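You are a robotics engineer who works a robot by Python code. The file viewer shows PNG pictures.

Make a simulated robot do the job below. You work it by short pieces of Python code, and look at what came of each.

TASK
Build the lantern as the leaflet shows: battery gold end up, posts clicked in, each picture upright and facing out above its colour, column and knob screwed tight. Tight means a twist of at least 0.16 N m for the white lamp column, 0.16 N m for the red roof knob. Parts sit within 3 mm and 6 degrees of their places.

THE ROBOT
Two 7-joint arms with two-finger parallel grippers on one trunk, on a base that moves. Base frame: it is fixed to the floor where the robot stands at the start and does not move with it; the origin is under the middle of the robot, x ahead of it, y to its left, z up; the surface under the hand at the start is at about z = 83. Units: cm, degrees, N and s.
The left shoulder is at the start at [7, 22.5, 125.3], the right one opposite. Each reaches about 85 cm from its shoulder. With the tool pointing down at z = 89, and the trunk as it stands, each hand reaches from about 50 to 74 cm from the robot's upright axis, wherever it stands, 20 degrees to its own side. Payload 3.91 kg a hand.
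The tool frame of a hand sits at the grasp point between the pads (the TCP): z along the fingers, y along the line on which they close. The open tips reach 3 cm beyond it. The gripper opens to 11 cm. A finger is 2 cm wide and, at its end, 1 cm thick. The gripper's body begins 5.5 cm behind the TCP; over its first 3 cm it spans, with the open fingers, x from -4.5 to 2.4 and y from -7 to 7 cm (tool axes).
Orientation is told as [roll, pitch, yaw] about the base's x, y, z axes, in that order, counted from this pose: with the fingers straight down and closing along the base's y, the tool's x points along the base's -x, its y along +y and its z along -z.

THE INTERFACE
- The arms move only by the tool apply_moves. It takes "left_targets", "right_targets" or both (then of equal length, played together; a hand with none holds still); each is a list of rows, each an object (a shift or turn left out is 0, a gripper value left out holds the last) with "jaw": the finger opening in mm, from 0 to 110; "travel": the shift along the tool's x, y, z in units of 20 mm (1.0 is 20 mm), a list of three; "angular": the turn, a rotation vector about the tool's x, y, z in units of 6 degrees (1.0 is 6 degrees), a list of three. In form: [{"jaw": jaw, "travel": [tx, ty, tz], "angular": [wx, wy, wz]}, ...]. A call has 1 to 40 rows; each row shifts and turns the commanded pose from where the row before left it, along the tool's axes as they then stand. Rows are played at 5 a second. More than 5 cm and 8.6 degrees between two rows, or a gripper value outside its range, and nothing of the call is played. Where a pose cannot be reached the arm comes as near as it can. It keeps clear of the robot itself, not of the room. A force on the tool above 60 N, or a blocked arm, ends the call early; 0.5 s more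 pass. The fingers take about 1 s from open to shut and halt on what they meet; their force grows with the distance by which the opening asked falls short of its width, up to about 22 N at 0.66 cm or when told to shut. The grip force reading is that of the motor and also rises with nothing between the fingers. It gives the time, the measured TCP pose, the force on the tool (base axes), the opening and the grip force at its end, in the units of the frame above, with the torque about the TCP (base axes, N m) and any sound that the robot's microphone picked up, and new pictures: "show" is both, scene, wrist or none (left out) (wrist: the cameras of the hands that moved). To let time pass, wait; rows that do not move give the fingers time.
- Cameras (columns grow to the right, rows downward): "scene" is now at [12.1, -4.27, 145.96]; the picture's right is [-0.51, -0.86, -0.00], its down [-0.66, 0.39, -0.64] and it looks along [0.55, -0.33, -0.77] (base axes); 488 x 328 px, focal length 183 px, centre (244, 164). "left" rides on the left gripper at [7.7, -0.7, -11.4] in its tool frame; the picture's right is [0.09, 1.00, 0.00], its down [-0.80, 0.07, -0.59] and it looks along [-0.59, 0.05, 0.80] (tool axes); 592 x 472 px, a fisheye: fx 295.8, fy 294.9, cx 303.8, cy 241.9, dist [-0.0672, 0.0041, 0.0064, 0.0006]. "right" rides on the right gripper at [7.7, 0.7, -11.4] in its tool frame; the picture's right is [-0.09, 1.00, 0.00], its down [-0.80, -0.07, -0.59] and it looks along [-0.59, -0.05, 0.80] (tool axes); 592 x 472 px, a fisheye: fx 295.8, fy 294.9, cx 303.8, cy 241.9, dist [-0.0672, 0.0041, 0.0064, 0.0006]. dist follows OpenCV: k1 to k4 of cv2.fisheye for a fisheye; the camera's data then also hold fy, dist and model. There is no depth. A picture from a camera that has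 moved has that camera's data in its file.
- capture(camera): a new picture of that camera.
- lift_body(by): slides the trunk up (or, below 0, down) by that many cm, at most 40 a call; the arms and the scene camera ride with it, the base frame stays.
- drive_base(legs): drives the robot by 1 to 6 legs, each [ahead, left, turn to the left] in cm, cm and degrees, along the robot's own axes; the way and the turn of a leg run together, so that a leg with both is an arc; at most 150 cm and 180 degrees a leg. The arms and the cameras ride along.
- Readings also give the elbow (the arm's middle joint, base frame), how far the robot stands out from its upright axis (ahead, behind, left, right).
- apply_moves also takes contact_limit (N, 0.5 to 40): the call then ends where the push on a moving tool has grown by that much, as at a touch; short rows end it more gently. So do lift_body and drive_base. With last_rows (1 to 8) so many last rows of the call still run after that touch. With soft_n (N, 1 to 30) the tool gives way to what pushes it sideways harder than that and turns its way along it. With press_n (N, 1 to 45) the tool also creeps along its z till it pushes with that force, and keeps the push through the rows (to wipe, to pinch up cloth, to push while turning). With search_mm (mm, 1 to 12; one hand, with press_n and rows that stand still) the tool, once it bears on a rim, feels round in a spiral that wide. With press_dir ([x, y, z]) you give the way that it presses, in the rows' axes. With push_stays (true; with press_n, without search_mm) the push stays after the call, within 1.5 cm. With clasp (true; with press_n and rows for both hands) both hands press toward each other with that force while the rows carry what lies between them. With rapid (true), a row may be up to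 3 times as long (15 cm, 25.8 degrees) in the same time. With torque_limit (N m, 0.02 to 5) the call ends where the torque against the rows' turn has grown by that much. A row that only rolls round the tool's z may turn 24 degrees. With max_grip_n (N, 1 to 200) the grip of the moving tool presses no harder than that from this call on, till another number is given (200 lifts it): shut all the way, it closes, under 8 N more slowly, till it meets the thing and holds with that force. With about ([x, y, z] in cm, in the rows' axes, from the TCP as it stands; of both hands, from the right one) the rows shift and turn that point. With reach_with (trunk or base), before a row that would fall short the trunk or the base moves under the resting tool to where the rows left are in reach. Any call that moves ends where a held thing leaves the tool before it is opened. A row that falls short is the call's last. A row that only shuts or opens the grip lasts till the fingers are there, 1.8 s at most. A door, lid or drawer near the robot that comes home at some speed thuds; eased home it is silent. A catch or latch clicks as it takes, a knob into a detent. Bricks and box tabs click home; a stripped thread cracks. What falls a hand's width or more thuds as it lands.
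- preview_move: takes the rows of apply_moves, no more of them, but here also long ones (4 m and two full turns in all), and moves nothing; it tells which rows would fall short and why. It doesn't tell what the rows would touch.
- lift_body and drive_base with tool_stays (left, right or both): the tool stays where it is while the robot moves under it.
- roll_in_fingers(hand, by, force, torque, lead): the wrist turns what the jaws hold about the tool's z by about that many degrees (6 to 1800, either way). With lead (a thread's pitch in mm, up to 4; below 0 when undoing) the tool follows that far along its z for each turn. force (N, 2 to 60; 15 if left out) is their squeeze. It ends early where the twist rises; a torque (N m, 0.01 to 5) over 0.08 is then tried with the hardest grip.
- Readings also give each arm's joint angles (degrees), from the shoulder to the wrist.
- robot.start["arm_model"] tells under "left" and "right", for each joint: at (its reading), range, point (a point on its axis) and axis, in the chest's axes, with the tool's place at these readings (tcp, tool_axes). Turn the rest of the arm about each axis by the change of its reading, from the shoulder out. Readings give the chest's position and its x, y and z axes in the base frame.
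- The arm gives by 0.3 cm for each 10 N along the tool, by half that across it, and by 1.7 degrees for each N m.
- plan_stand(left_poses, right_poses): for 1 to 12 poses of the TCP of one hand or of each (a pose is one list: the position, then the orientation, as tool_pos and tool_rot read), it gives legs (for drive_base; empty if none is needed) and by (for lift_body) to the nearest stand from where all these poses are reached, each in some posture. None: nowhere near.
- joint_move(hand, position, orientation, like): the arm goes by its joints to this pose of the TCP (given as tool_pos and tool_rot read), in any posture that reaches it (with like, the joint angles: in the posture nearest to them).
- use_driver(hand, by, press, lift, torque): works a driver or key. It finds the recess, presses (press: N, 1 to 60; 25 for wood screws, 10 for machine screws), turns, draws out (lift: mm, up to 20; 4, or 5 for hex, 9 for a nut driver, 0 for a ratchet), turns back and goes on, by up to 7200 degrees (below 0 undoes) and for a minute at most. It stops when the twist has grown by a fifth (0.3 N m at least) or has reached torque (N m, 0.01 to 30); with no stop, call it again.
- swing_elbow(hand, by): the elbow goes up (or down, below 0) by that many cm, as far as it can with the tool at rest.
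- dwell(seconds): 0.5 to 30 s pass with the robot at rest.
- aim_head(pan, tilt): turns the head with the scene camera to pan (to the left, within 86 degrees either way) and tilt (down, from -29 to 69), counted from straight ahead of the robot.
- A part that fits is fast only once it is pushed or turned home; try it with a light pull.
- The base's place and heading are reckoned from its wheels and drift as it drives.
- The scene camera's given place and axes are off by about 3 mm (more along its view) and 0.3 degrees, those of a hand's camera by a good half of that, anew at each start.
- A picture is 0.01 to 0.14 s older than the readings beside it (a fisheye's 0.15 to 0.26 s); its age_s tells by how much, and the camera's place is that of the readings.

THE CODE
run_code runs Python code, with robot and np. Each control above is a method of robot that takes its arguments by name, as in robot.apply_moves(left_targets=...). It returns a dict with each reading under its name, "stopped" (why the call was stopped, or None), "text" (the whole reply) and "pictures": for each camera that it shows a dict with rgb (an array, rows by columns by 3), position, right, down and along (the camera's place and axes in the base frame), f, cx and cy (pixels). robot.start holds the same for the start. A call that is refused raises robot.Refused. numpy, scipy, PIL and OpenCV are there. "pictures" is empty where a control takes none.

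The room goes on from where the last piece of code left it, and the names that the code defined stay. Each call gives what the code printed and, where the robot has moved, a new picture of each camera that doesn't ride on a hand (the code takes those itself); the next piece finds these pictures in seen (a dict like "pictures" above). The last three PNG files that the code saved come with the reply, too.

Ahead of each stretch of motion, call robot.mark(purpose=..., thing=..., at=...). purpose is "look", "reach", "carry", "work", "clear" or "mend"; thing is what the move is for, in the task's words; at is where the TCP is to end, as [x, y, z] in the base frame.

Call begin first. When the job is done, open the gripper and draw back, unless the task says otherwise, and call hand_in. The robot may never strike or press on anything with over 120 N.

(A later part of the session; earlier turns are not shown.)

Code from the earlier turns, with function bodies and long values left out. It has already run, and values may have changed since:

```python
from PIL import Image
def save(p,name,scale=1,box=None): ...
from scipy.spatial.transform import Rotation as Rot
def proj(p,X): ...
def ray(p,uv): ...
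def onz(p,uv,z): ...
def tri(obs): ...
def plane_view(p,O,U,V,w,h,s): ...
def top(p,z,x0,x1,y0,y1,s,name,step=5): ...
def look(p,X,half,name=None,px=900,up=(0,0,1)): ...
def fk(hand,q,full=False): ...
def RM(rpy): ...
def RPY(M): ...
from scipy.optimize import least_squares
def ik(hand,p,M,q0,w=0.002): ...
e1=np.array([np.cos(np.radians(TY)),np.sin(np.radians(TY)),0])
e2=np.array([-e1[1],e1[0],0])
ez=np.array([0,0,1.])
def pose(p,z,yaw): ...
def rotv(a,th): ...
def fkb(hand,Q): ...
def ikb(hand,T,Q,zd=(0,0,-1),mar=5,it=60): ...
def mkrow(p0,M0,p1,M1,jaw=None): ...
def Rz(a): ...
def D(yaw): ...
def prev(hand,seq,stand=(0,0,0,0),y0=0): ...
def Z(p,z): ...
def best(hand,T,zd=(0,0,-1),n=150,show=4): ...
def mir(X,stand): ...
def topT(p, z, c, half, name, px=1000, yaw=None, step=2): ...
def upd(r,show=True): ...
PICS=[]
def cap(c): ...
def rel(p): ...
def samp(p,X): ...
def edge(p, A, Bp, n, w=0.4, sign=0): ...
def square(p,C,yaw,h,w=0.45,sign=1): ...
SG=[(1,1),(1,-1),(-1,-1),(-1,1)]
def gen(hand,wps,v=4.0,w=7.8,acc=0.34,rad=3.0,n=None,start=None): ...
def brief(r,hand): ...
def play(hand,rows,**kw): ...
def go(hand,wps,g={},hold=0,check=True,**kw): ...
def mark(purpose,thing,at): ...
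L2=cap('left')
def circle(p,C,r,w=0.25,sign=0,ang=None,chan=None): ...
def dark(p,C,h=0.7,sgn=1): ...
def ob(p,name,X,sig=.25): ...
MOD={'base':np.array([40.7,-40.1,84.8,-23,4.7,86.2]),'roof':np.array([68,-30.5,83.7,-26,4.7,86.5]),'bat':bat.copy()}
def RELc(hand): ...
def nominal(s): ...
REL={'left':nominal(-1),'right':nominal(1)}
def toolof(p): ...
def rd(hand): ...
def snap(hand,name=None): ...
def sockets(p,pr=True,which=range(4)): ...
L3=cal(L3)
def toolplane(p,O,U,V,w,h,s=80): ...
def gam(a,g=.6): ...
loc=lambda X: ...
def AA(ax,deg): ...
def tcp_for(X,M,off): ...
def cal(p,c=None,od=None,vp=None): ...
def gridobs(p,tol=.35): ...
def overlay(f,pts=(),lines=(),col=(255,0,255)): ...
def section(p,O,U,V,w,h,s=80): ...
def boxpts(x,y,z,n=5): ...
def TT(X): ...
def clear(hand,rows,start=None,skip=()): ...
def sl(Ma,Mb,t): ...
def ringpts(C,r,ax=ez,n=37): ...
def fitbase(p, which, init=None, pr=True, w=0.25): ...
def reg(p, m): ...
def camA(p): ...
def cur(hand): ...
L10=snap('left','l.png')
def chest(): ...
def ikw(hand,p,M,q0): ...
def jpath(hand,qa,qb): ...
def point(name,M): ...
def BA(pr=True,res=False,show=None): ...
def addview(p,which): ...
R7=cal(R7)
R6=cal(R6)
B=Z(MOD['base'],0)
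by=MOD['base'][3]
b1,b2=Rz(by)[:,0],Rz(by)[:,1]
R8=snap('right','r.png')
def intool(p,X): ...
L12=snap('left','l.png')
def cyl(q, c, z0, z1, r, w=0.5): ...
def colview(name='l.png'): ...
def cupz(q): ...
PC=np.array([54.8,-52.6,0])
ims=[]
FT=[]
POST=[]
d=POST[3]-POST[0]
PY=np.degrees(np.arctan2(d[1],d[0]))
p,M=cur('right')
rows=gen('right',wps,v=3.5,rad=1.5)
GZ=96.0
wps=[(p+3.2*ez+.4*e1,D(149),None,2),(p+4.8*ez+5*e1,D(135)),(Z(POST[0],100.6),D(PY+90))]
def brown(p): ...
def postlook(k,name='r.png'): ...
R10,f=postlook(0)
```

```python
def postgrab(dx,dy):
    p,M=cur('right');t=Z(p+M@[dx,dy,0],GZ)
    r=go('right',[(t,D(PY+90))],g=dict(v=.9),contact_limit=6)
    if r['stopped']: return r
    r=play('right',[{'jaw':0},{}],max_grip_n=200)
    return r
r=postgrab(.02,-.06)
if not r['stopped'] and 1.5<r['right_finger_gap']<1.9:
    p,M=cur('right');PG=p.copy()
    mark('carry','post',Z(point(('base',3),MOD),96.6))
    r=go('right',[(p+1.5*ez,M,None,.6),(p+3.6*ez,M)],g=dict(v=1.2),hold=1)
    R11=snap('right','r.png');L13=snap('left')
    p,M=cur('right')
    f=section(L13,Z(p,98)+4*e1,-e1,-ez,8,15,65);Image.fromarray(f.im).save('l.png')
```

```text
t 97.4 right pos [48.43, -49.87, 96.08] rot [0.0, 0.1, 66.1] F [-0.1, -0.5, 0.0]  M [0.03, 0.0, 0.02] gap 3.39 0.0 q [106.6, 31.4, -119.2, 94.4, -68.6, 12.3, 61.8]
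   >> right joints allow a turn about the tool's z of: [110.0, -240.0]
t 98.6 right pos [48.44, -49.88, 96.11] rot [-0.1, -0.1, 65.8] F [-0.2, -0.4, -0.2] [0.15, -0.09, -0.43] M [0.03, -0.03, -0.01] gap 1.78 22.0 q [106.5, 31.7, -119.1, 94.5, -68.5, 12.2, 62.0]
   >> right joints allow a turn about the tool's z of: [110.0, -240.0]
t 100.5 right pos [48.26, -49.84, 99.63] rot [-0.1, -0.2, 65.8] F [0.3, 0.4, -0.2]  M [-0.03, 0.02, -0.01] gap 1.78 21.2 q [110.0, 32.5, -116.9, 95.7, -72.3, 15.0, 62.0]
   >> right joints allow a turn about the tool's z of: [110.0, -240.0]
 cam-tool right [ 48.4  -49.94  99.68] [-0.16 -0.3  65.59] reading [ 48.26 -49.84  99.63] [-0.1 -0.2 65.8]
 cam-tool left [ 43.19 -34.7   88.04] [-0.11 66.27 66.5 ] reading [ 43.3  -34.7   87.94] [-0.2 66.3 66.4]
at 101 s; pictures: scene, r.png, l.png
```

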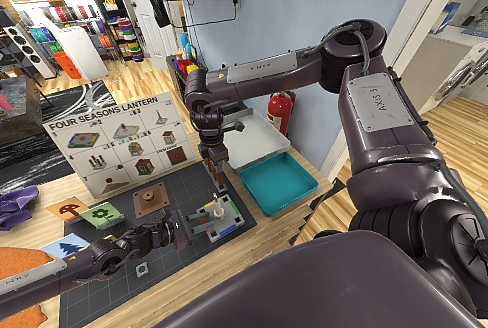

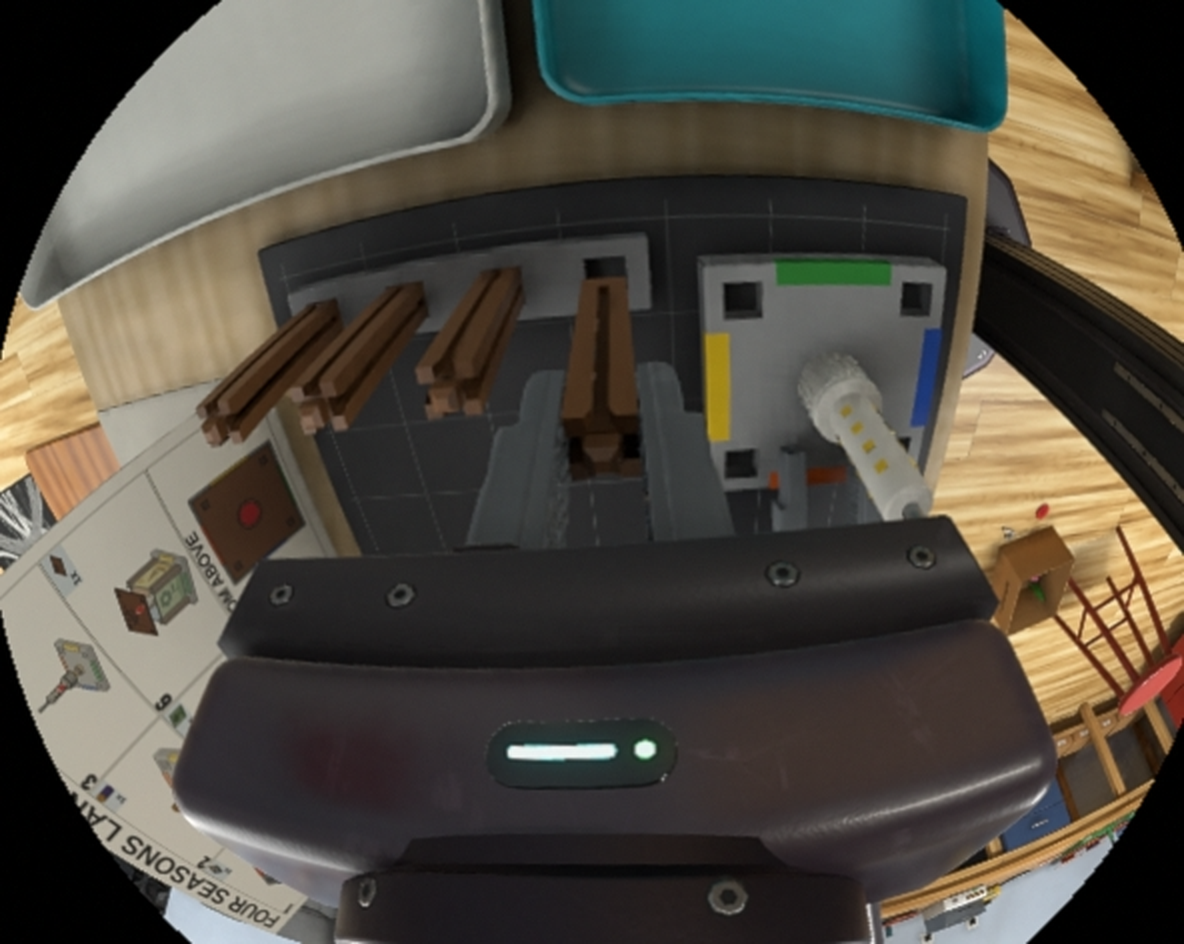

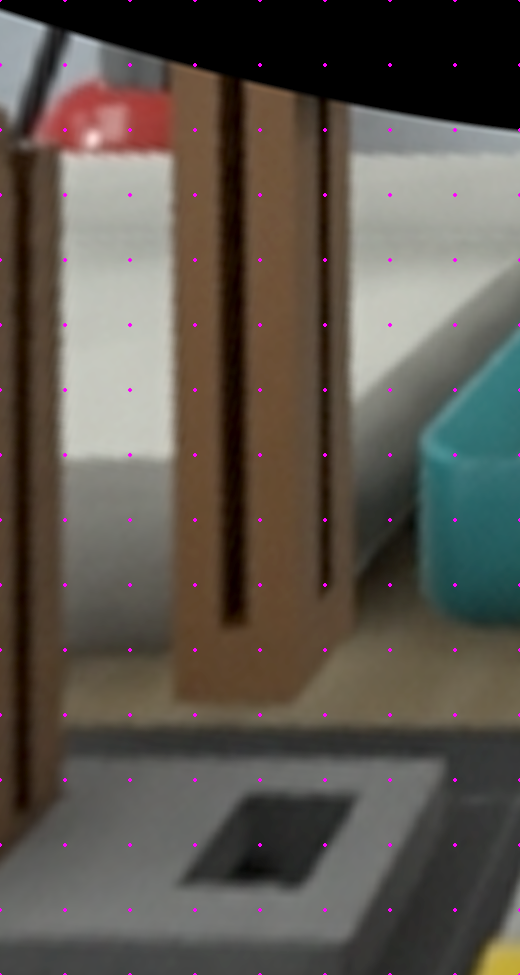

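```python
def W(x,y,z): return B+x*b1+y*b2+z*ez
HZ=98.15
wps=[(W(-5.0,-4.8,99.6),D(by+90)),(W(-5.1,1.5,99.4),D(by+90)),(W(-4.65,4.6,99.0),D(by+90),None,1.5),(W(-4.6,4.6,HZ),D(by+90),None,.8)]
r=go('right',wps,g=dict(v=2.6,rad=3),hold=2)
def lin(p,ch):
    q=dict(p);g=p['rgb'].astype(float)@np.array(ch,float);q['rgb']=np.repeat(g[...,None],3,2);return q
def boxpose(x): return x[:3],Rot.from_euler('xyz',x[3:],degrees=True).as_matrix()
def fitedges(items,x0,sig,ws=(.3,.15,.12),fs=.3,pose=boxpose):
    # items(x) -> list of (pic, A, B, n, sign) in the thing's axes; n points outward
    x=np.array(x0,float);x0=x.copy()
    for w in ws:
        t,A=pose(x);obs=[]
        for q,a,b,n,sg in items(x):
            Aw,Bw=t+A@a,t+A@b;m=(Aw+Bw)/2;nn=np.cross(Bw-Aw,m-q['position']);nn/=np.linalg.norm(nn)
            if nn@(A@n)<0: nn=-nn
            uv=proj(q,m)
            if not(3<uv[0]<589 and 3<uv[1]<469): continue
            o,c=edge(q,Aw,Bw,nn,w,sg)
            if c>3: obs.append(((a+b)/2,nn,m+o*nn,296/np.linalg.norm(m-q['position'])))
        def f(x):
            t,A=pose(x);return np.r_[[(t+A@a-X)@nn*k/.25 for a,nn,X,k in obs],(x-x0)/sig]
        s=least_squares(f,x,loss='cauchy',f_scale=fs/.25*1.5);x=s.x
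    return x,np.round(s.fun[:-len(x)]*.25,1)
def postitems(qs,h=.9):
    def items(x):
        t,A=boxpose(x);out=[]
        for q,zs in qs:
            c=A.T@(q['position']-t);F=[np.array(v,float) for v in((1,0,0),(0,1,0),(-1,0,0),(0,-1,0))];vis=[c@n>h for n in F]
            for i in range(4):
                n,n2=F[i],F[(i+1)%4]
                if vis[i]!=vis[(i+1)%4]:
                    for z in zs: out.append((q,h*(n+n2)+z*ez,h*(n+n2)+(z+.9)*ez,n+n2,-1))
                if c@n>h+2:
                    for u in(-.7,0): out.append((q,h*n+u*n2,h*n+(u+.7)*n2,-ez,-1))
        return out
    return items
def postfit(k,which,zb=.4,name='l.png'):
    Rx=snap('right');Lx=cal(cap('left'));mR=fitbase(Rx,which);qR=reg(Rx,mR)
    qL=dict(QL0);qL['rgb']=Lx['rgb']
    c=np.array([4.6*SG[k][0],4.6*SG[k][1],0.]);p,M=toolof(Rx)
    g=Rz(-mR[3])@(p+M@[0,0,11.95]-mR[:3]);print(' by tool pose',g-c)
    x,res=fitedges(postitems([(lin(qL,(1,0,-1)),(.2,1.2,2.2,3.2,4.2,5.2,6.2,7.2)),(lin(qR,(1,0,-1)),(.2,1.5,3,4.5))]),np.r_[g,0,0,0],np.array([.5,.5,.3,1,1,1]))
    print(' foot offset',x[:3]-c,'tilt',x[3:],'res',res)
    t,A=boxpose(x);ims=[]
    sq=np.array([[.9*a,.9*b,0] for a,b in SG])
    for q in (qL,qR):
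        f=look(q,c+1.0*ez,2.5,None,650);f.im=gam(f.im,.7)
        im=overlay(f,pts=[t+A@(s+z*ez) for s in sq for z in (0,1,2,3)]);f.im=np.array(im)
        ims.append(np.array(overlay(f,pts=c+sq*1.015,col=(0,255,0))))
    Image.fromarray(np.hstack(ims)).save(name);return x,c
QL0=reg(L13,fitbase(L13,(1,2)))
x,c=postfit(3,(0,2))
save(PICS[-2],'r.png',2)
```

```text
t 103.8 right pos [38.31, -33.77, 98.06] rot [0.3, 0.1, 66.6] F [-0.9, 0.8, -0.5] [0.27, -0.17, -0.9] M [-0.03, -0.04, 0.01] gap 1.78 22.2 q [110.5, 22.8, -112.3, 122.5, -68.3, 8.7, 97.2]
   >> right joints allow a turn about the tool's z of: [80.0, -280.0]
 base in left [ 40.64 -40.14  85.86 -23.22] res [ 0.  0. -0. -0.] [1.84 1.81 1.84 1.8 ]
 cam-tool right [ 38.31 -33.81  98.21] [ 0.18 -0.03 66.56] reading [ 38.31 -33.77  98.06] [ 0.3  0.1 66.6]
 base in right [ 40.67 -39.87  85.98 -22.96] res [ 0.   -0.01 -0.    0.01] [1.81 1.59 1.8  1.8 ]
 by tool pose [0.02 0.07 0.28]
 foot offset [-0.13  0.04  0.37] tilt [-1.22  1.07  0.84] res [-0.1  0.6  0.2 -0.   0.8  0.  -0.1  0.4  0.3  0.5  0.3  0.1  0.1 -2.2
  0.2  0.1 -0.   0.1 -0.3 -0.4 -0.2 -0.1  0.  -0.2]
at 104 s; pictures: scene, l.png, r.png
```

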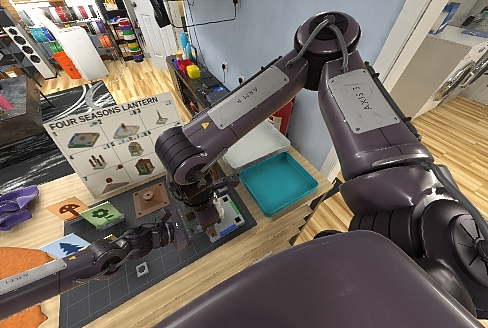

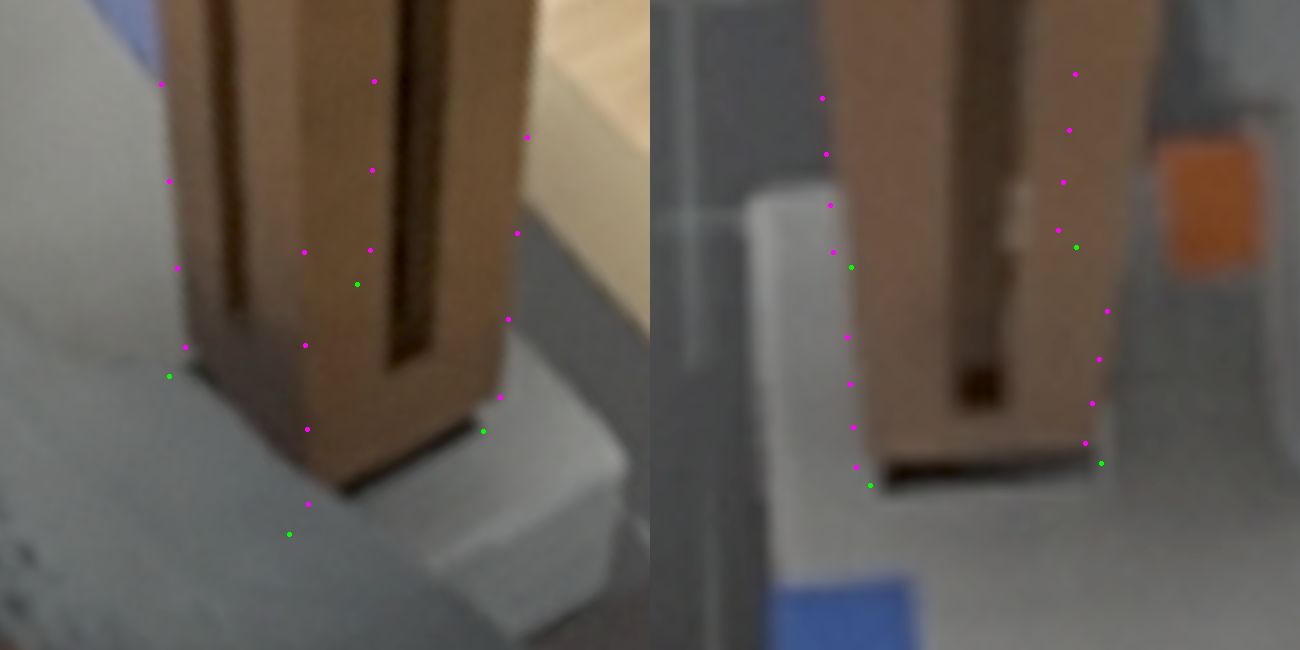

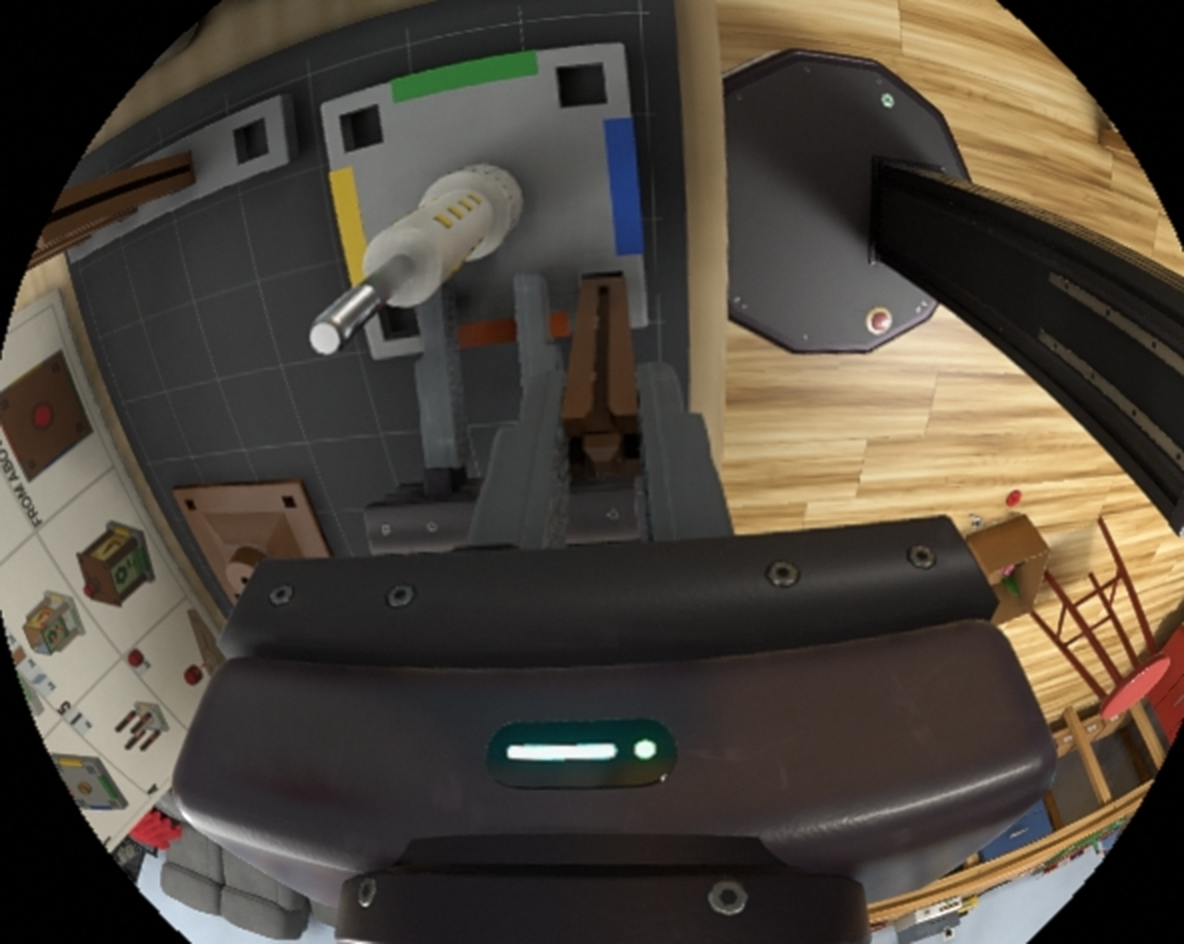

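```python
FN=[np.array(v,float) for v in((1,0,0),(0,1,0),(-1,0,0),(0,-1,0))]
DIM=dict(sock=.915,out=6.3,sin=5.2,send=3.0)
def platesegs():
    S_=[]
    for k,(a,b) in enumerate(SG):
        c=np.array([4.6*a,4.6*b,0])
        for i in range(4):
            n,t=FN[i],FN[(i+1)%4];S_.append(('sock',c+DIM['sock']*n-.55*t,c+DIM['sock']*n+.55*t,n,1))
    for i in range(4):
        n,t=FN[i],FN[(i+1)%4]
        for u in(-5.9,-4.6,3.4,4.7): S_.append(('out',DIM['out']*n+u*t,DIM['out']*n+(u+1.2)*t,n,-1))
        for u in(-2.6,-.8,1.): S_.append(('sin',DIM['sin']*n+u*t,DIM['sin']*n+(u+1.6)*t,n,0))
        for s in(-1,1): S_.append(('send',5.45*n+s*DIM['send']*t,6.05*n+s*DIM['send']*t,s*t,0))
    return S_
def hidden(q,X,occ,m=.3):
    o=q['position'];d=X-o
    uv=proj(q,X)
    if uv[1]>258 or np.hypot(uv[0]-303,uv[1]-242)>296 or uv[1]<5: return True
    for lo,hi in occ:
        with np.errstate(divide='ignore',invalid='ignore'):
            a=(np.array(lo)-m-o)/d;b=(np.array(hi)+m-o)/d
        if max(np.minimum(a,b).max(),0)<=min(np.maximum(a,b).min(),1): return True
    # own fingers
    t,A=REL[q['cam']];dt=A@(camA(q).T@d);g=q.get('gap',3)/2
    for lo,hi in(([-1,g,-6],[1,g+1.35,3]),([-1,-g-1.35,-6],[1,-g,3])):
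        a=(np.array(lo)-.3-t)/dt;b=(np.array(hi)+.3-t)/dt
        if max(np.minimum(a,b).max(),0)<=min(np.maximum(a,b).min(),1): return True
    return False
OCOL=[([-1.6,-1.6,0],[1.6,1.6,3]),([-1,-1,0],[1,1,10]),([-.4,-.4,0],[.4,.4,15])]
OLF=[([-2.8,2.8,0],[2.8,6.5,3.2]),([-2.8,6.5,1],[2.8,12,6])]
def OP(k,h=10.8): a,b=SG[k];return([4.6*a-.9,4.6*b-.9,0],[4.6*a+.9,4.6*b+.9,h])
def reg6(p,occ,gap,init=None,pr=True,ws=(.4,.2,.15),stat=None):
    m=MOD['base'];x0=np.r_[m[:3],0,0,m[3]] if init is None else init
    p=dict(p);p['gap']=gap
    def toq(x):
        t,A=boxpose(x);q=dict(p);q['position']=A.T@(p['position']-t)
        for k in('right','down','along'):q[k]=A.T@p[k]
        q['x']=x;return q
    q=toq(x0)
    segs=[s for s in platesegs() if not any(hidden(q,X,occ) for X in(s[1],s[2],(s[1]+s[2])/2)) and not(s[0]=='out' and q['position']@s[3]>6)]
    x,res=fitedges(lambda x:[(p,)+s[1:] for s in segs],x0,np.array([.3,.3,.3,.2,.2,.5]),ws)
    if pr: print(' reg',p['cam'],x,len(segs),'med res',np.median(np.abs(res)),'bad',(np.abs(res)>.6).sum())
    q=toq(x)
    if stat is not None:
        for s in segs: stat.setdefault(s[0],[]).append(edge(q,s[1],s[2],s[3],.25,s[4])[0])
    return q
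for it in range(2):
    stat={}
    reg6(cal(R6),OLF,11,stat=stat);reg6(cal(L2),[],4.4,stat=stat);reg6(cal(L3),[],3.5,stat=stat);reg6(cal(R11),OLF+OCOL,1.8,stat=stat);reg6(cal(L10),[],2.9,stat=stat)
    for k in stat: DIM[k]+=np.median(stat[k])
    print(DIM)
FILLED=[]
def postfit(k,name='l.png',pics=None,L=11.95):
    Rx,Lx=pics or (snap('right'),cal(cap('left')))
    occ=OCOL+[OP(i) for i in FILLED+[k]]
    qR=reg6(Rx,occ+OLF,1.8);qL=reg6(Lx,occ,2.9,init=QL0['x'])
    c=np.array([4.6*SG[k][0],4.6*SG[k][1],0.]);p,M=toolof(Rx);tb,Ab=boxpose(qR['x'])
    g=Ab.T@(p+M@[0,0,L]-tb);gt=RPY(Ab.T@M@Rz(90));print(' by tool pose',g-c,gt)
    x,res=fitedges(lambda x:[i[:4]+(0,) for i in postitems([(qL,(1.2,2.2,3.2,4.2,5.2,6.2,7.2)+((.2,) if g[2]>0 else ())),(qR,(1.5,3,4.5)+((.2,) if g[2]>0 else ()))])(x) if g[2]>0 or i[3][2]==0],np.r_[g,gt[:2],0],np.array([.3,.3,.2,.5,.5,.5]),ws=(.2,.12,.12))
    print(' foot offset',x[:3]-c,'tilt',x[3:],'res',res)
    t,A=boxpose(x);ims=[]
    sq=np.array([[.9*a,.9*b,0] for a,b in SG])
    for q in (qL,qR):
        f=look(q,c+1.0*ez,2.5,None,650);f.im=gam(f.im,.7)
        im=overlay(f,pts=[t+A@(s+z*ez) for s in sq for z in (0,1,2,3)]);f.im=np.array(im)
        ims.append(np.array(overlay(f,pts=c+sq*1.015,col=(0,255,0))))
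    Image.fromarray(np.hstack(ims)).save(name);return x,c
QL0=reg6(L13,OCOL,2.9)
x,c=postfit(3)
```

```text
reg right [ 40.56 -40.26  86.19  -0.15   0.06 -23.16] 38 med res 0.1 bad 0
 reg left [ 40.6  -39.89  85.97  -0.13   0.13 -22.99] 27 med res 0.4 bad 3
 reg left [ 40.64 -40.01  85.89  -0.1    0.66 -22.89] 24 med res 0.25 bad 6
 reg right [ 40.87 -40.35  85.94  -0.04  -0.03 -23.35] 26 med res 0.3 bad 0
 reg left [ 40.66 -40.    86.06  -0.2   -0.14 -23.02] 37 med res 0.1 bad 8
{'sock': np.float64(0.9032018685117694), 'out': np.float64(6.300747302085602), 'sin': np.float64(5.271183212510697), 'send': np.float64(2.9793931942210796)}
 reg right [ 40.59 -40.17  86.08  -0.12   0.04 -23.16] 38 med res 0.1 bad 0
 reg left [ 40.58 -39.89  85.93   0.02   0.07 -23.17] 27 med res 0.1 bad 0
 reg left [ 40.63 -40.    85.86  -0.05   0.21 -23.02] 24 med res 0.15000000000000002 bad 2
 reg right [ 40.84 -40.3   85.86   0.01  -0.   -23.32] 26 med res 0.1 bad 0
 reg left [ 40.66 -40.    86.05  -0.34  -0.13 -23.02] 37 med res 0.1 bad 0
{'sock': np.float64(0.9007063260317432), 'out': np.float64(6.305477458025795), 'sin': np.float64(5.283128826479786), 'send': np.float64(2.974495255582383)}
 reg left [ 40.67 -40.07  85.92   0.07  -0.07 -23.2 ] 35 med res 0.1 bad 0
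 cam-tool right [ 38.31 -33.81  98.21] [ 0.18 -0.03 66.56] reading [ 38.31 -33.79  98.14] [ 0.24  0.03 66.58]
 reg right [ 40.64 -39.92  85.96  -0.08   0.01 -23.12] 31 med res 0.3 bad 0
 reg left [ 40.67 -40.08  85.93   0.13  -0.07 -23.17] 29 med res 0.1 bad 0
 by tool pose [0.02 0.11 0.3 ] [ 0.11  0.17 -0.33]
 foot offset [-0.05  0.14  0.22] tilt [ 0.2   0.18 -0.15] res [ 0.9  1.5  0.3 -0.1  0.1  0.2  0.1  0.1  0.1  0.3 -0.1 -0.1  0.2  0.2
  0.3 -0.   0.3  0.3  0.3  0.4  0.1  0.2  0.4  0.2 -0.1 -0.2 -0.2  0.
 -0.1 -0.1]
at 104 s; pictures: l.png
```

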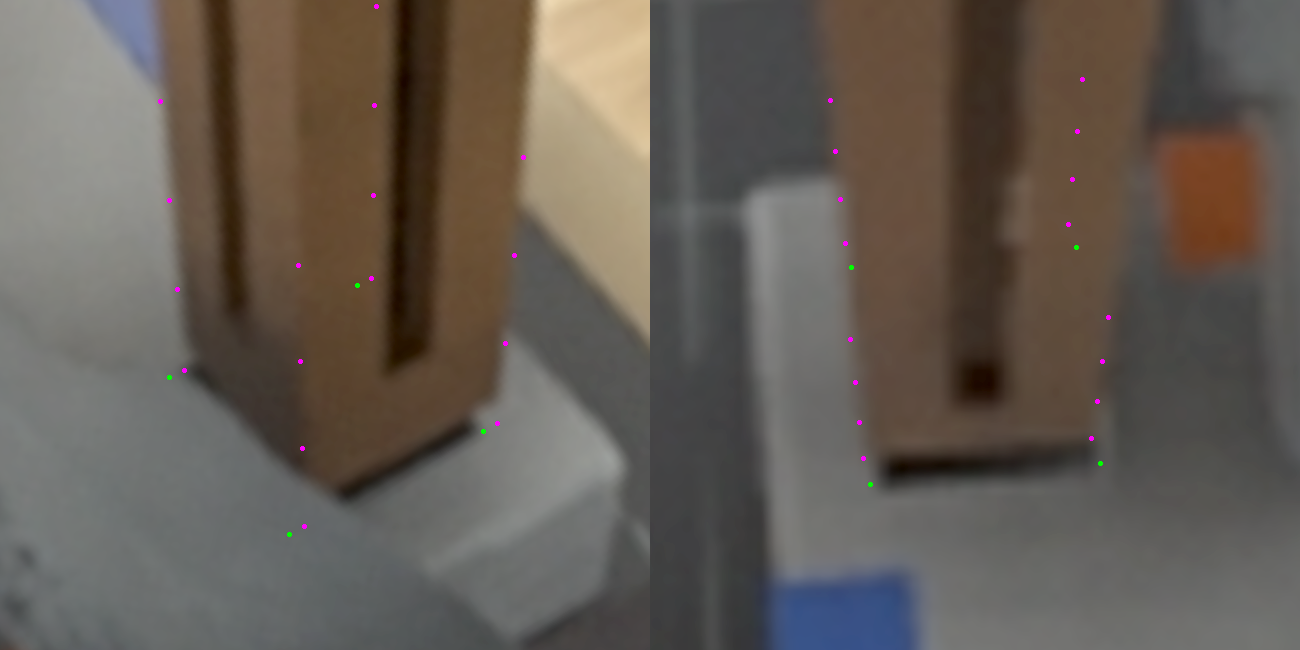

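```python
def postfit(k,name='l.png',pics=None,L=11.85):
    global PF
    Rx,Lx=pics or (snap('right'),cal(cap('left')))
    occ=OCOL+[OP(i) for i in FILLED+[k]]
    qR=reg6(Rx,occ+OLF,1.8);qL=reg6(Lx,occ,2.9,init=QL0['x'])
    c=np.array([4.6*SG[k][0],4.6*SG[k][1],0.]);p,M=toolof(Rx);tb,Ab=boxpose(qR['x'])
    g=Ab.T@(p+M@[0,0,L]-tb);gt=RPY(Ab.T@M@Rz(90));print(' by tool pose',g-c,gt)
    oc=OCOL+[OP(i) for i in FILLED if i!=k]
    def items(x):
        out=[];t,A=boxpose(x)
        for i in postitems([(qL,(1.2,2.2,3.2,4.2,5.2,6.2,7.2)),(qR,(1.5,3,4.5))])(x):
            if hidden(i[0],t+A@(i[1]+i[2])/2,oc,.1): continue
            if i[3][2]==0: out.append(i[:4]+(0,))
            elif g[2]>.1: out.append((lin(i[0],(1,0,-.5)),)+i[1:])
        return out
    x,res=fitedges(items,np.r_[g,gt[:2],0],np.array([.3,.3,.2,.5,.5,.5]),ws=(.25,.15,.15))
    print(' foot offset',x[:3]-c,'tilt',x[3:],'res',res)
    t,A=boxpose(x);ims=[];PF=[]
    sq=np.array([[.9*a,.9*b,0] for a,b in SG])
    for q in (qL,qR):
        f=look(q,c+1.0*ez,2.5,None,650);f.im=gam(f.im,.8);PF.append(f)
        im=overlay(f,pts=[t+A@(s+z*ez) for s in sq for z in (0,1,2,3)]);f.im=np.array(im)
        ims.append(np.array(overlay(f,pts=c+sq,col=(0,255,0))))
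    Image.fromarray(np.hstack(ims)).save(name);return x,c
x,c=postfit(3)
XL=c+[-.9,.9,0];XR=c+[0,-.9,0]
s=least_squares(lambda d:np.r_[PF[0].to(XL+d)[0]-PF[0].to(XL)[0]-[17,-30],PF[1].to(XR+d)[0]-PF[1].to(XR)[0]-[-3,-26]],np.zeros(3));print(s.x,s.fun)
```

```text
cam-tool right [ 38.31 -33.81  98.21] [ 0.18 -0.03 66.56] reading [ 38.31 -33.77  98.06] [ 0.3  0.1 66.6]
 reg right [ 40.64 -39.92  85.96  -0.08   0.01 -23.11] 31 med res 0.3 bad 0
 reg left [ 40.67 -40.08  85.93   0.13  -0.07 -23.18] 29 med res 0.1 bad 0
 by tool pose [0.02 0.11 0.41] [ 0.12  0.17 -0.33]
 foot offset [-0.06  0.09  0.43] tilt [-0.2   0.26  0.15] res [ 0.  -0.3 -0.   0.1  0.1  0.2  0.2  0.1  0.   0.4  0.3  0.3 -0.2  0.3
  0.3  0.2  0.4  0.3  0.6 -0.2 -0.2 -0.1 -0.1 -0.2]
[-0.04  0.09  0.46] [-2.91  0.3  -2.62 -1.3 ]
at 104 s; pictures: l.png
```

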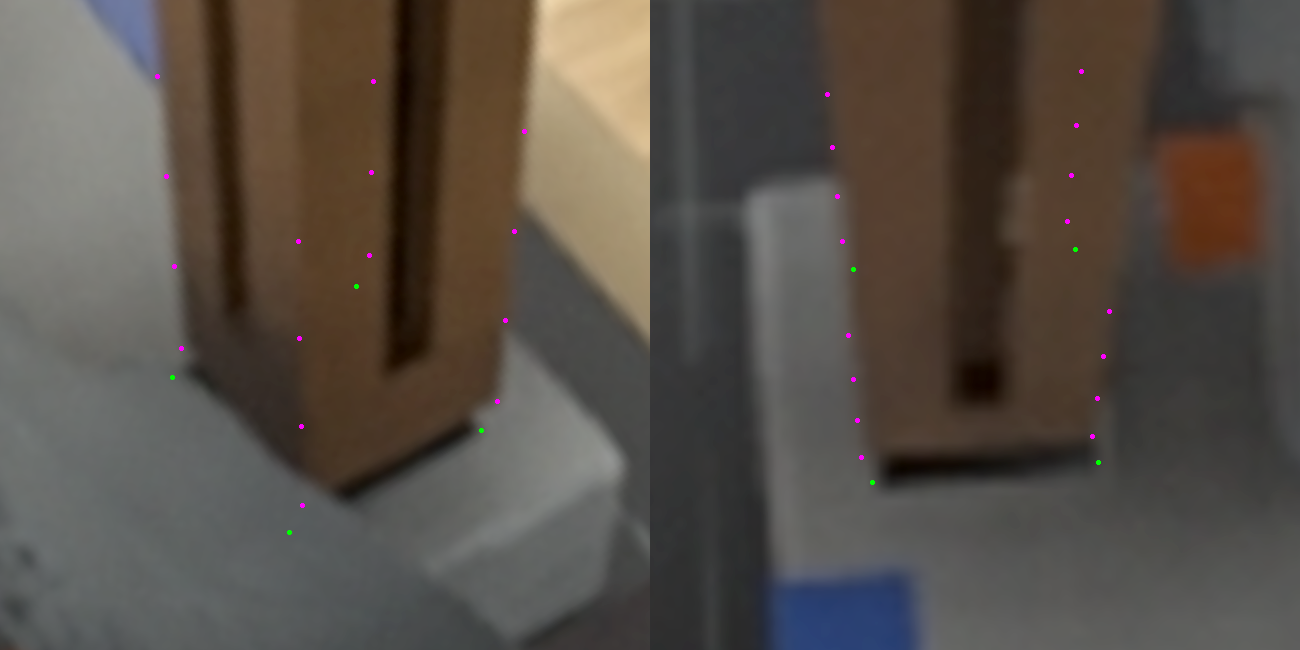

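```python
def lower(hand,d,depth,lim=5,v=.25,first=.15,M1=None):
    p,M=cur(hand);dw=d[0]*b1+d[1]*b2;M1=M if M1 is None else M1
    r=go(hand,[(p+dw-first*ez,M1,None,.12),(p+dw-depth*ez,M1)],g=dict(v=v,rad=.05,acc=.5),contact_limit=lim,check=False)
    print(' sank',p[2]-r[hand+'_tool_pos'][2]);return r
r=lower('right',(.05,-.09),1.6)
x,c=postfit(3)
```

```text
t 105.8 right pos [38.41, -33.96, 96.68] rot [0.0, 0.1, 66.7] F [-0.9, 0.4, 8.0]  M [-0.04, 0.03, 0.0] gap 1.78 22.3 q [108.8, 22.4, -113.6, 121.9, -67.4, 6.3, 96.6]
   >> right joints allow a turn about the tool's z of: [80.0, -280.0]
   >> heard: snap
 sank 1.456076510132533
 cam-tool right [ 38.33 -33.94  96.71] [-0.   -0.03 66.67] reading [ 38.41 -33.96  96.68] [ 0.   0.1 66.7]
 reg right [ 40.69 -39.98  85.79  -0.05   0.08 -23.13] 31 med res 0.3 bad 0
 reg left [ 40.67 -40.08  85.92   0.14  -0.08 -23.16] 29 med res 0.1 bad 0
 by tool pose [ 0.06  0.03 -0.93] [ 0.08 -0.09 -0.2 ]
 foot offset [ 0.05  0.09 -0.93] tilt [ 0.25 -0.42 -0.21] res [ 0.1  0.2 -0.4  0.1  0.1  0.1  0.2  0.6  0.5  0.3  0.1  0.   0.3  0.1
 -0.1  0.2 -0.1 -0.1 -0.2]
at 106 s; pictures: scene, l.png
```

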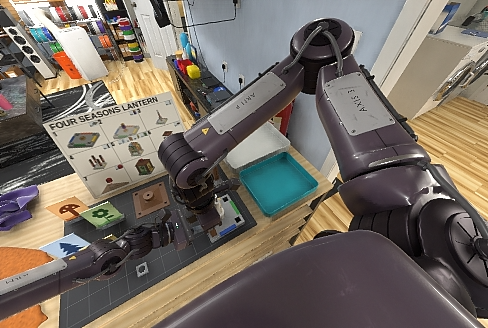

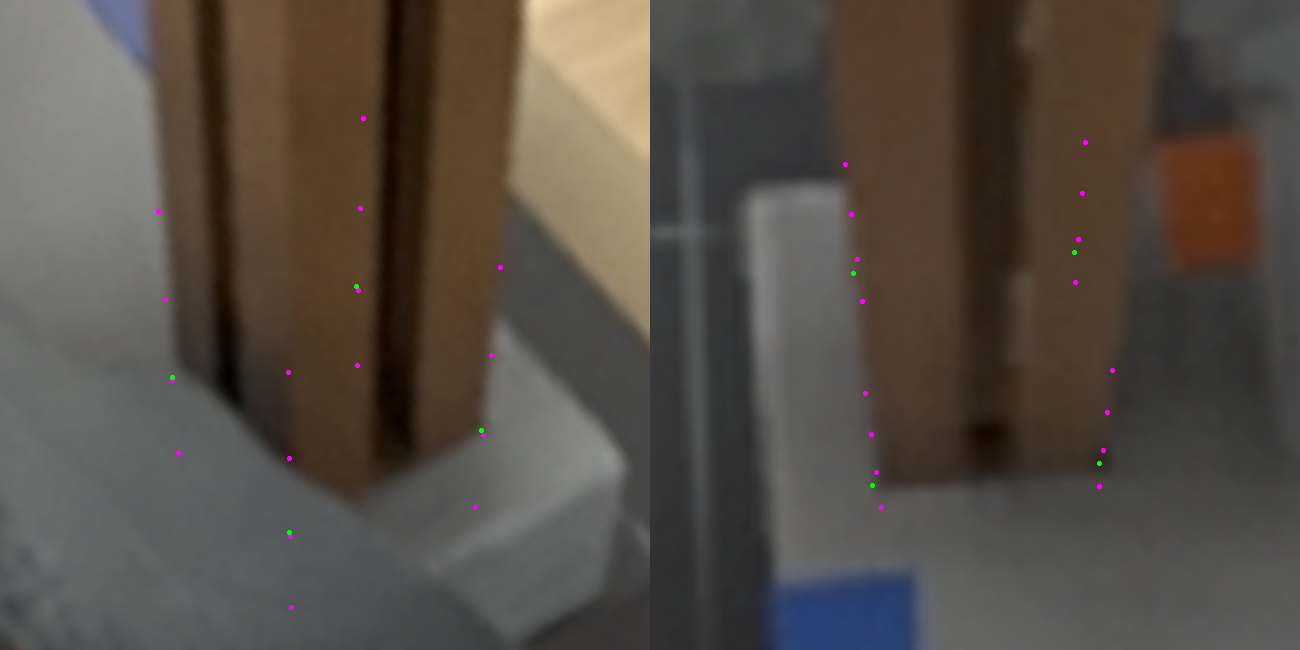

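```python
def presspull(push=14):
    p,M=cur('right');mark('work','post',p)
    r=play('right',[{}]*4,press_n=push);z1=r['right_tool_pos'][2]
    r=play('right',[{}]*5,press_n=3,press_dir=[0,0,-1]);z2=r['right_tool_pos'][2]
    print(' z',p[2],z1,z2,'left F',r['left_wrist_force']);return r
r=presspull()
x,c=postfit(3)
```

```text
t 106.8 right pos [38.35, -33.91, 96.6] rot [-0.1, 0.1, 66.6] F [-0.3, -2.4, 14.3] [-1.6, -1.99, 11.39] M [-0.02, -0.05, -0.04] gap 1.78 22.1 q [108.6, 22.4, -113.7, 121.8, -67.4, 6.0, 96.5]
   >> right joints allow a turn about the tool's z of: [80.0, -280.0]
t 108.1 right pos [38.32, -34.05, 97.09] rot [0.1, 0.0, 66.6] F [0.1, -0.9, -1.7] [-0.74, -0.73, -0.38] M [0.01, 0.03, -0.02] gap 1.78 21.8 q [109.0, 22.7, -113.0, 122.2, -67.9, 6.8, 96.7]
   >> right joints allow a turn about the tool's z of: [80.0, -280.0]
   >> heard: pop
 z 96.69692911666738 96.6 97.09 left F [0.2, -0.2, 11.3]
 cam-tool right [ 38.33 -33.98  97.12] [ 0.09  0.   66.56] reading [ 38.32 -34.05  97.09] [ 0.1  0.  66.6]
 reg right [ 40.69 -40.01  85.94  -0.07   0.04 -23.25] 31 med res 0.3 bad 0
 reg left [ 40.67 -40.08  85.93   0.12  -0.08 -23.18] 29 med res 0.1 bad 0
 by tool pose [ 0.03  0.01 -0.67] [ 0.07  0.05 -0.2 ]
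 foot offset [ 0.05  0.08 -0.67] tilt [ 0.29 -0.27 -0.29] res [ 0.2  0.1 -0.1  0.1  0.2  0.2  0.1  0.3  0.2  0.2  0.2 -0.1  0.3  0.3
  0.1  0.1  0.2 -0.  -0.5 -0. ]
at 108 s; pictures: scene, l.png
```

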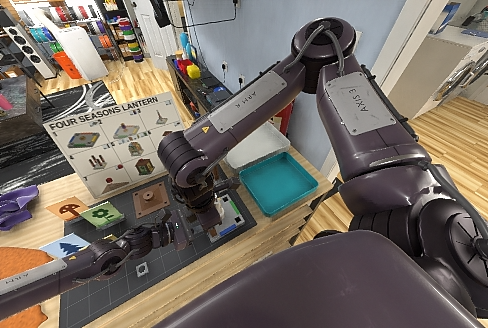

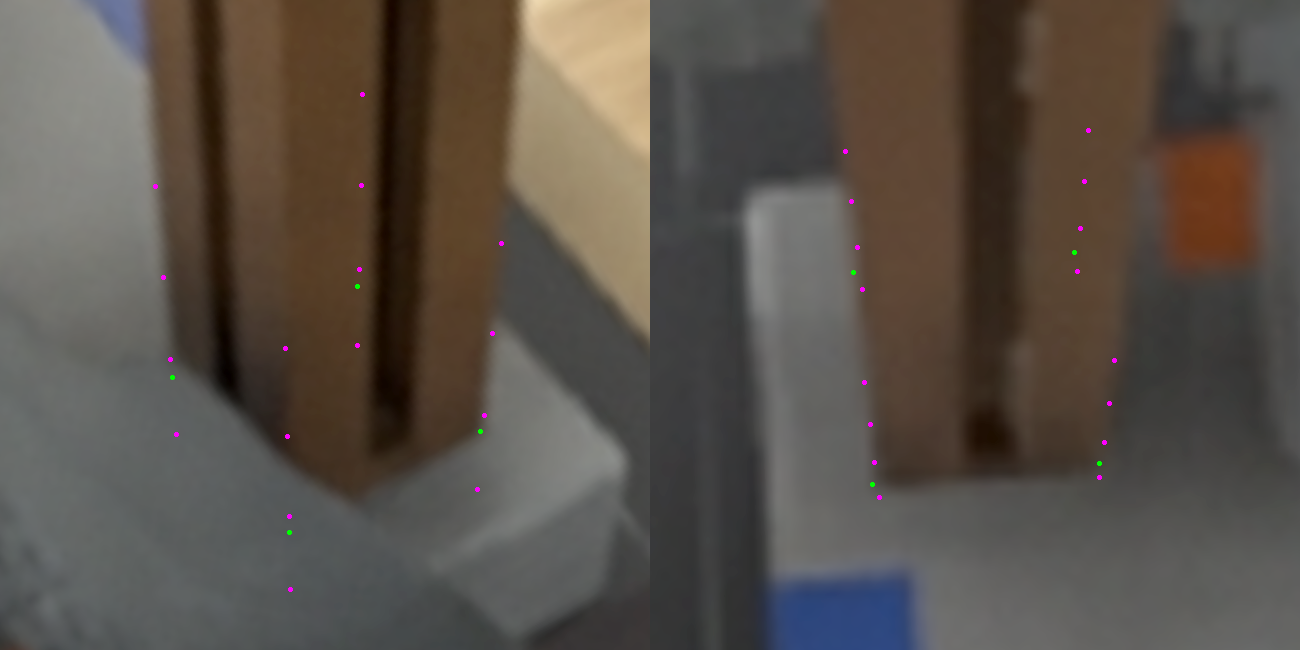

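```python
p,M=cur('right');mark('mend','post',Z(p,96.65))
r=go('right',[(p+1.0*ez,M)],g=dict(v=.5,acc=.5),check=False)
x,c=postfit(3)
```

```text
t 109.1 right pos [38.34, -33.89, 98.2] rot [0.1, 0.0, 66.6] F [-0.4, 0.5, -0.5]  M [0.0, 0.01, 0.01] gap 1.78 22.0 q [110.1, 23.0, -111.8, 122.7, -68.8, 8.4, 97.1]
   >> right joints allow a turn about the tool's z of: [80.0, -280.0]
 cam-tool right [ 38.39 -33.86  98.23] [ 0.16 -0.09 66.61] reading [ 38.34 -33.89  98.2 ] [ 0.1  0.  66.6]
 reg right [ 40.75 -39.8   85.97  -0.06   0.07 -23.13] 31 med res 0.3 bad 0
 reg left [ 40.68 -40.08  85.93   0.12  -0.07 -23.19] 29 med res 0.1 bad 0
 by tool pose [ 0.06 -0.05  0.41] [ 0.15  0.1  -0.26]
 foot offset [ 0.05 -0.01  0.42] tilt [ 0.14 -0.24 -0.12] res [-0.  -0.1  0.1  0.1  0.1  0.2  0.1  0.1  0.3  0.3  0.3 -0.   0.3  0.2
  0.1  0.4  0.4  0.6 -0.2 -0.7  0.2  0.  -0.2]
at 109 s; pictures: scene, l.png
```

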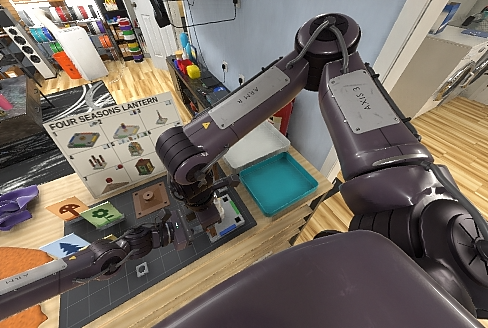

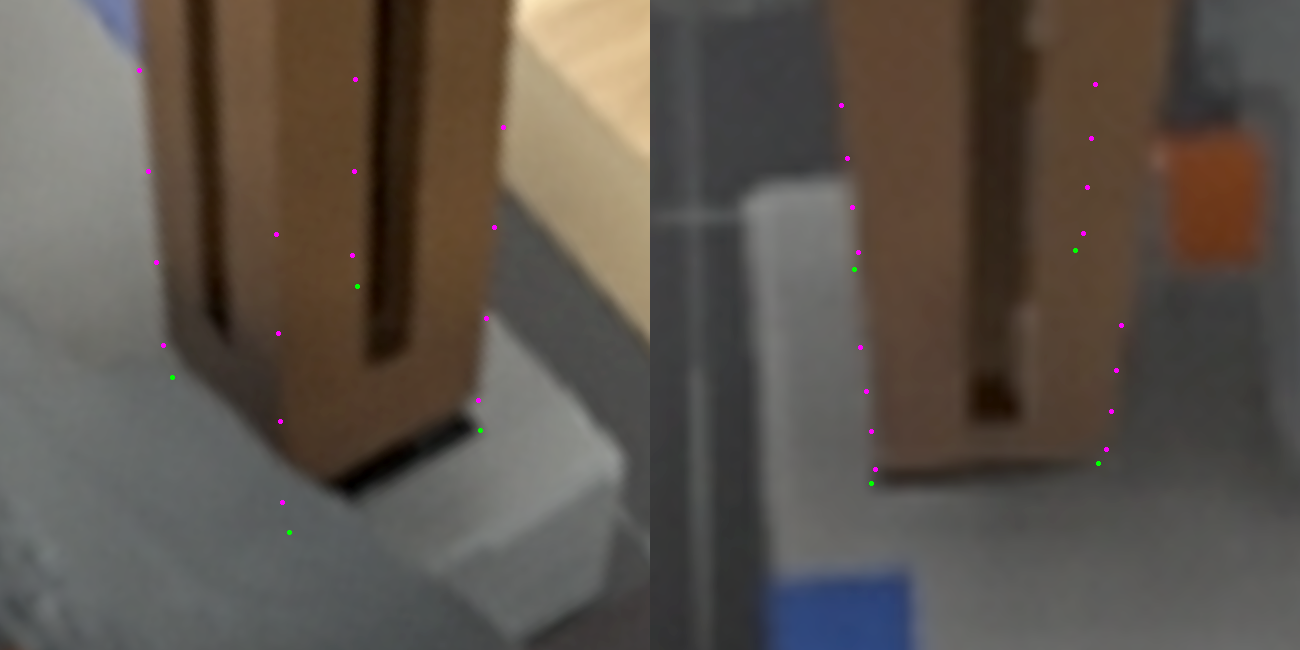

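```python
r=lower('right',(-.04,.02),1.85,lim=8)
if 'snap' in r['text']:
    mark('work','post',cur('right')[0])
    r=play('right',[{'travel':[0,0,-.04]},{'travel':[0,0,-.04]},{},{},{}])
```

```text
t 111.9 right pos [38.32, -34.01, 96.71] rot [0.1, 0.2, 66.7] F [-2.5, -0.5, 0.9]  M [-0.04, -0.05, -0.01] gap 1.78 22.1 q [108.2, 22.5, -113.1, 121.7, -68.0, 6.1, 96.4]
   >> right joints allow a turn about the tool's z of: [80.0, -280.0]
   >> heard: snap
   >> stopped in row 10 (right hand): the force on the tool changed by as much as was asked; the commanded pose now lies on the row's line, as far along as the tool got
 sank 1.505233668312954
t 113.0 right pos [38.31, -34.0, 96.71] rot [0.1, 0.2, 66.7] F [-1.6, -2.8, -4.8] [-0.9, -1.75, -5.26] M [-0.06, -0.02, 0.0] gap 1.78 21.8 q [108.2, 22.5, -113.1, 121.9, -68.0, 6.0, 96.6]
   >> right joints allow a turn about the tool's z of: [80.0, -280.0]
at 113 s; pictures: scene
```

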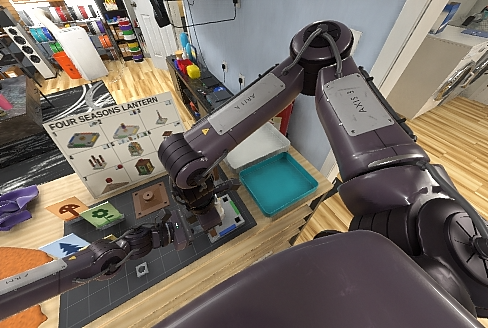

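```python
def release_next(k,n,relax=.06,high=True):
    p,M=cur('right');mark('clear','post',p+5*ez)
    r=play('right',[{'travel':[0,0,relax]},{'jaw':34}]);FILLED.append(k)
    if 'pop' in r['text']: return
    p,M=cur('right');T_=Z(POST[n],100.6);d=Z(T_-p,0)
    mark('reach','post',Z(POST[n],GZ))
    if high: wps=[(p+4*ez,M,None,1.6),(Z(p,105.2),M,None,2.5),(Z(p+.6*d,105.2),D(PY+90)),(T_,D(PY+90))]
    else: wps=[(Z(p,102),M,None,1.6),(Z(p+.7*d,101.8),D(PY+90)),(T_,D(PY+90))]
    r=go('right',wps,g=dict(v=3.2,rad=1.2),hold=2)
    return postlook(n)
_=release_next(3,1)
Lx=snap('left','l.png')
```

```text
t 114.5 right pos [38.26, -33.97, 96.59] rot [0.1, 0.2, 66.7] F [0.2, -0.5, 0.2]  M [0.02, -0.01, -0.01] gap 3.38 0.0 q [108.0, 22.5, -113.1, 121.9, -68.0, 5.9, 96.5]
   >> right joints allow a turn about the tool's z of: [80.0, -280.0]
t 118.6 right pos [52.75, -51.76, 100.59] rot [-0.2, -0.2, 65.8] F [0.9, 0.0, 0.5] [0.06, 0.04, -0.04] M [0.01, -0.01, 0.01] gap 3.38 0.2 q [112.9, 24.8, -123.9, 83.7, -68.2, 22.8, 57.6]
   >> right joints allow a turn about the tool's z of: [120.0, -240.0]
 cam-tool right [ 52.73 -51.79 100.64] [-0.27 -0.06 65.6 ] reading [ 52.75 -51.76 100.59] [-0.2 -0.2 65.8]
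 cam-tool left [ 43.19 -34.69  88.04] [-0.13 66.27 66.5 ] reading [ 43.31 -34.7   87.94] [-0.2 66.3 66.5]
at 119 s; pictures: scene, r.png, l.png
```

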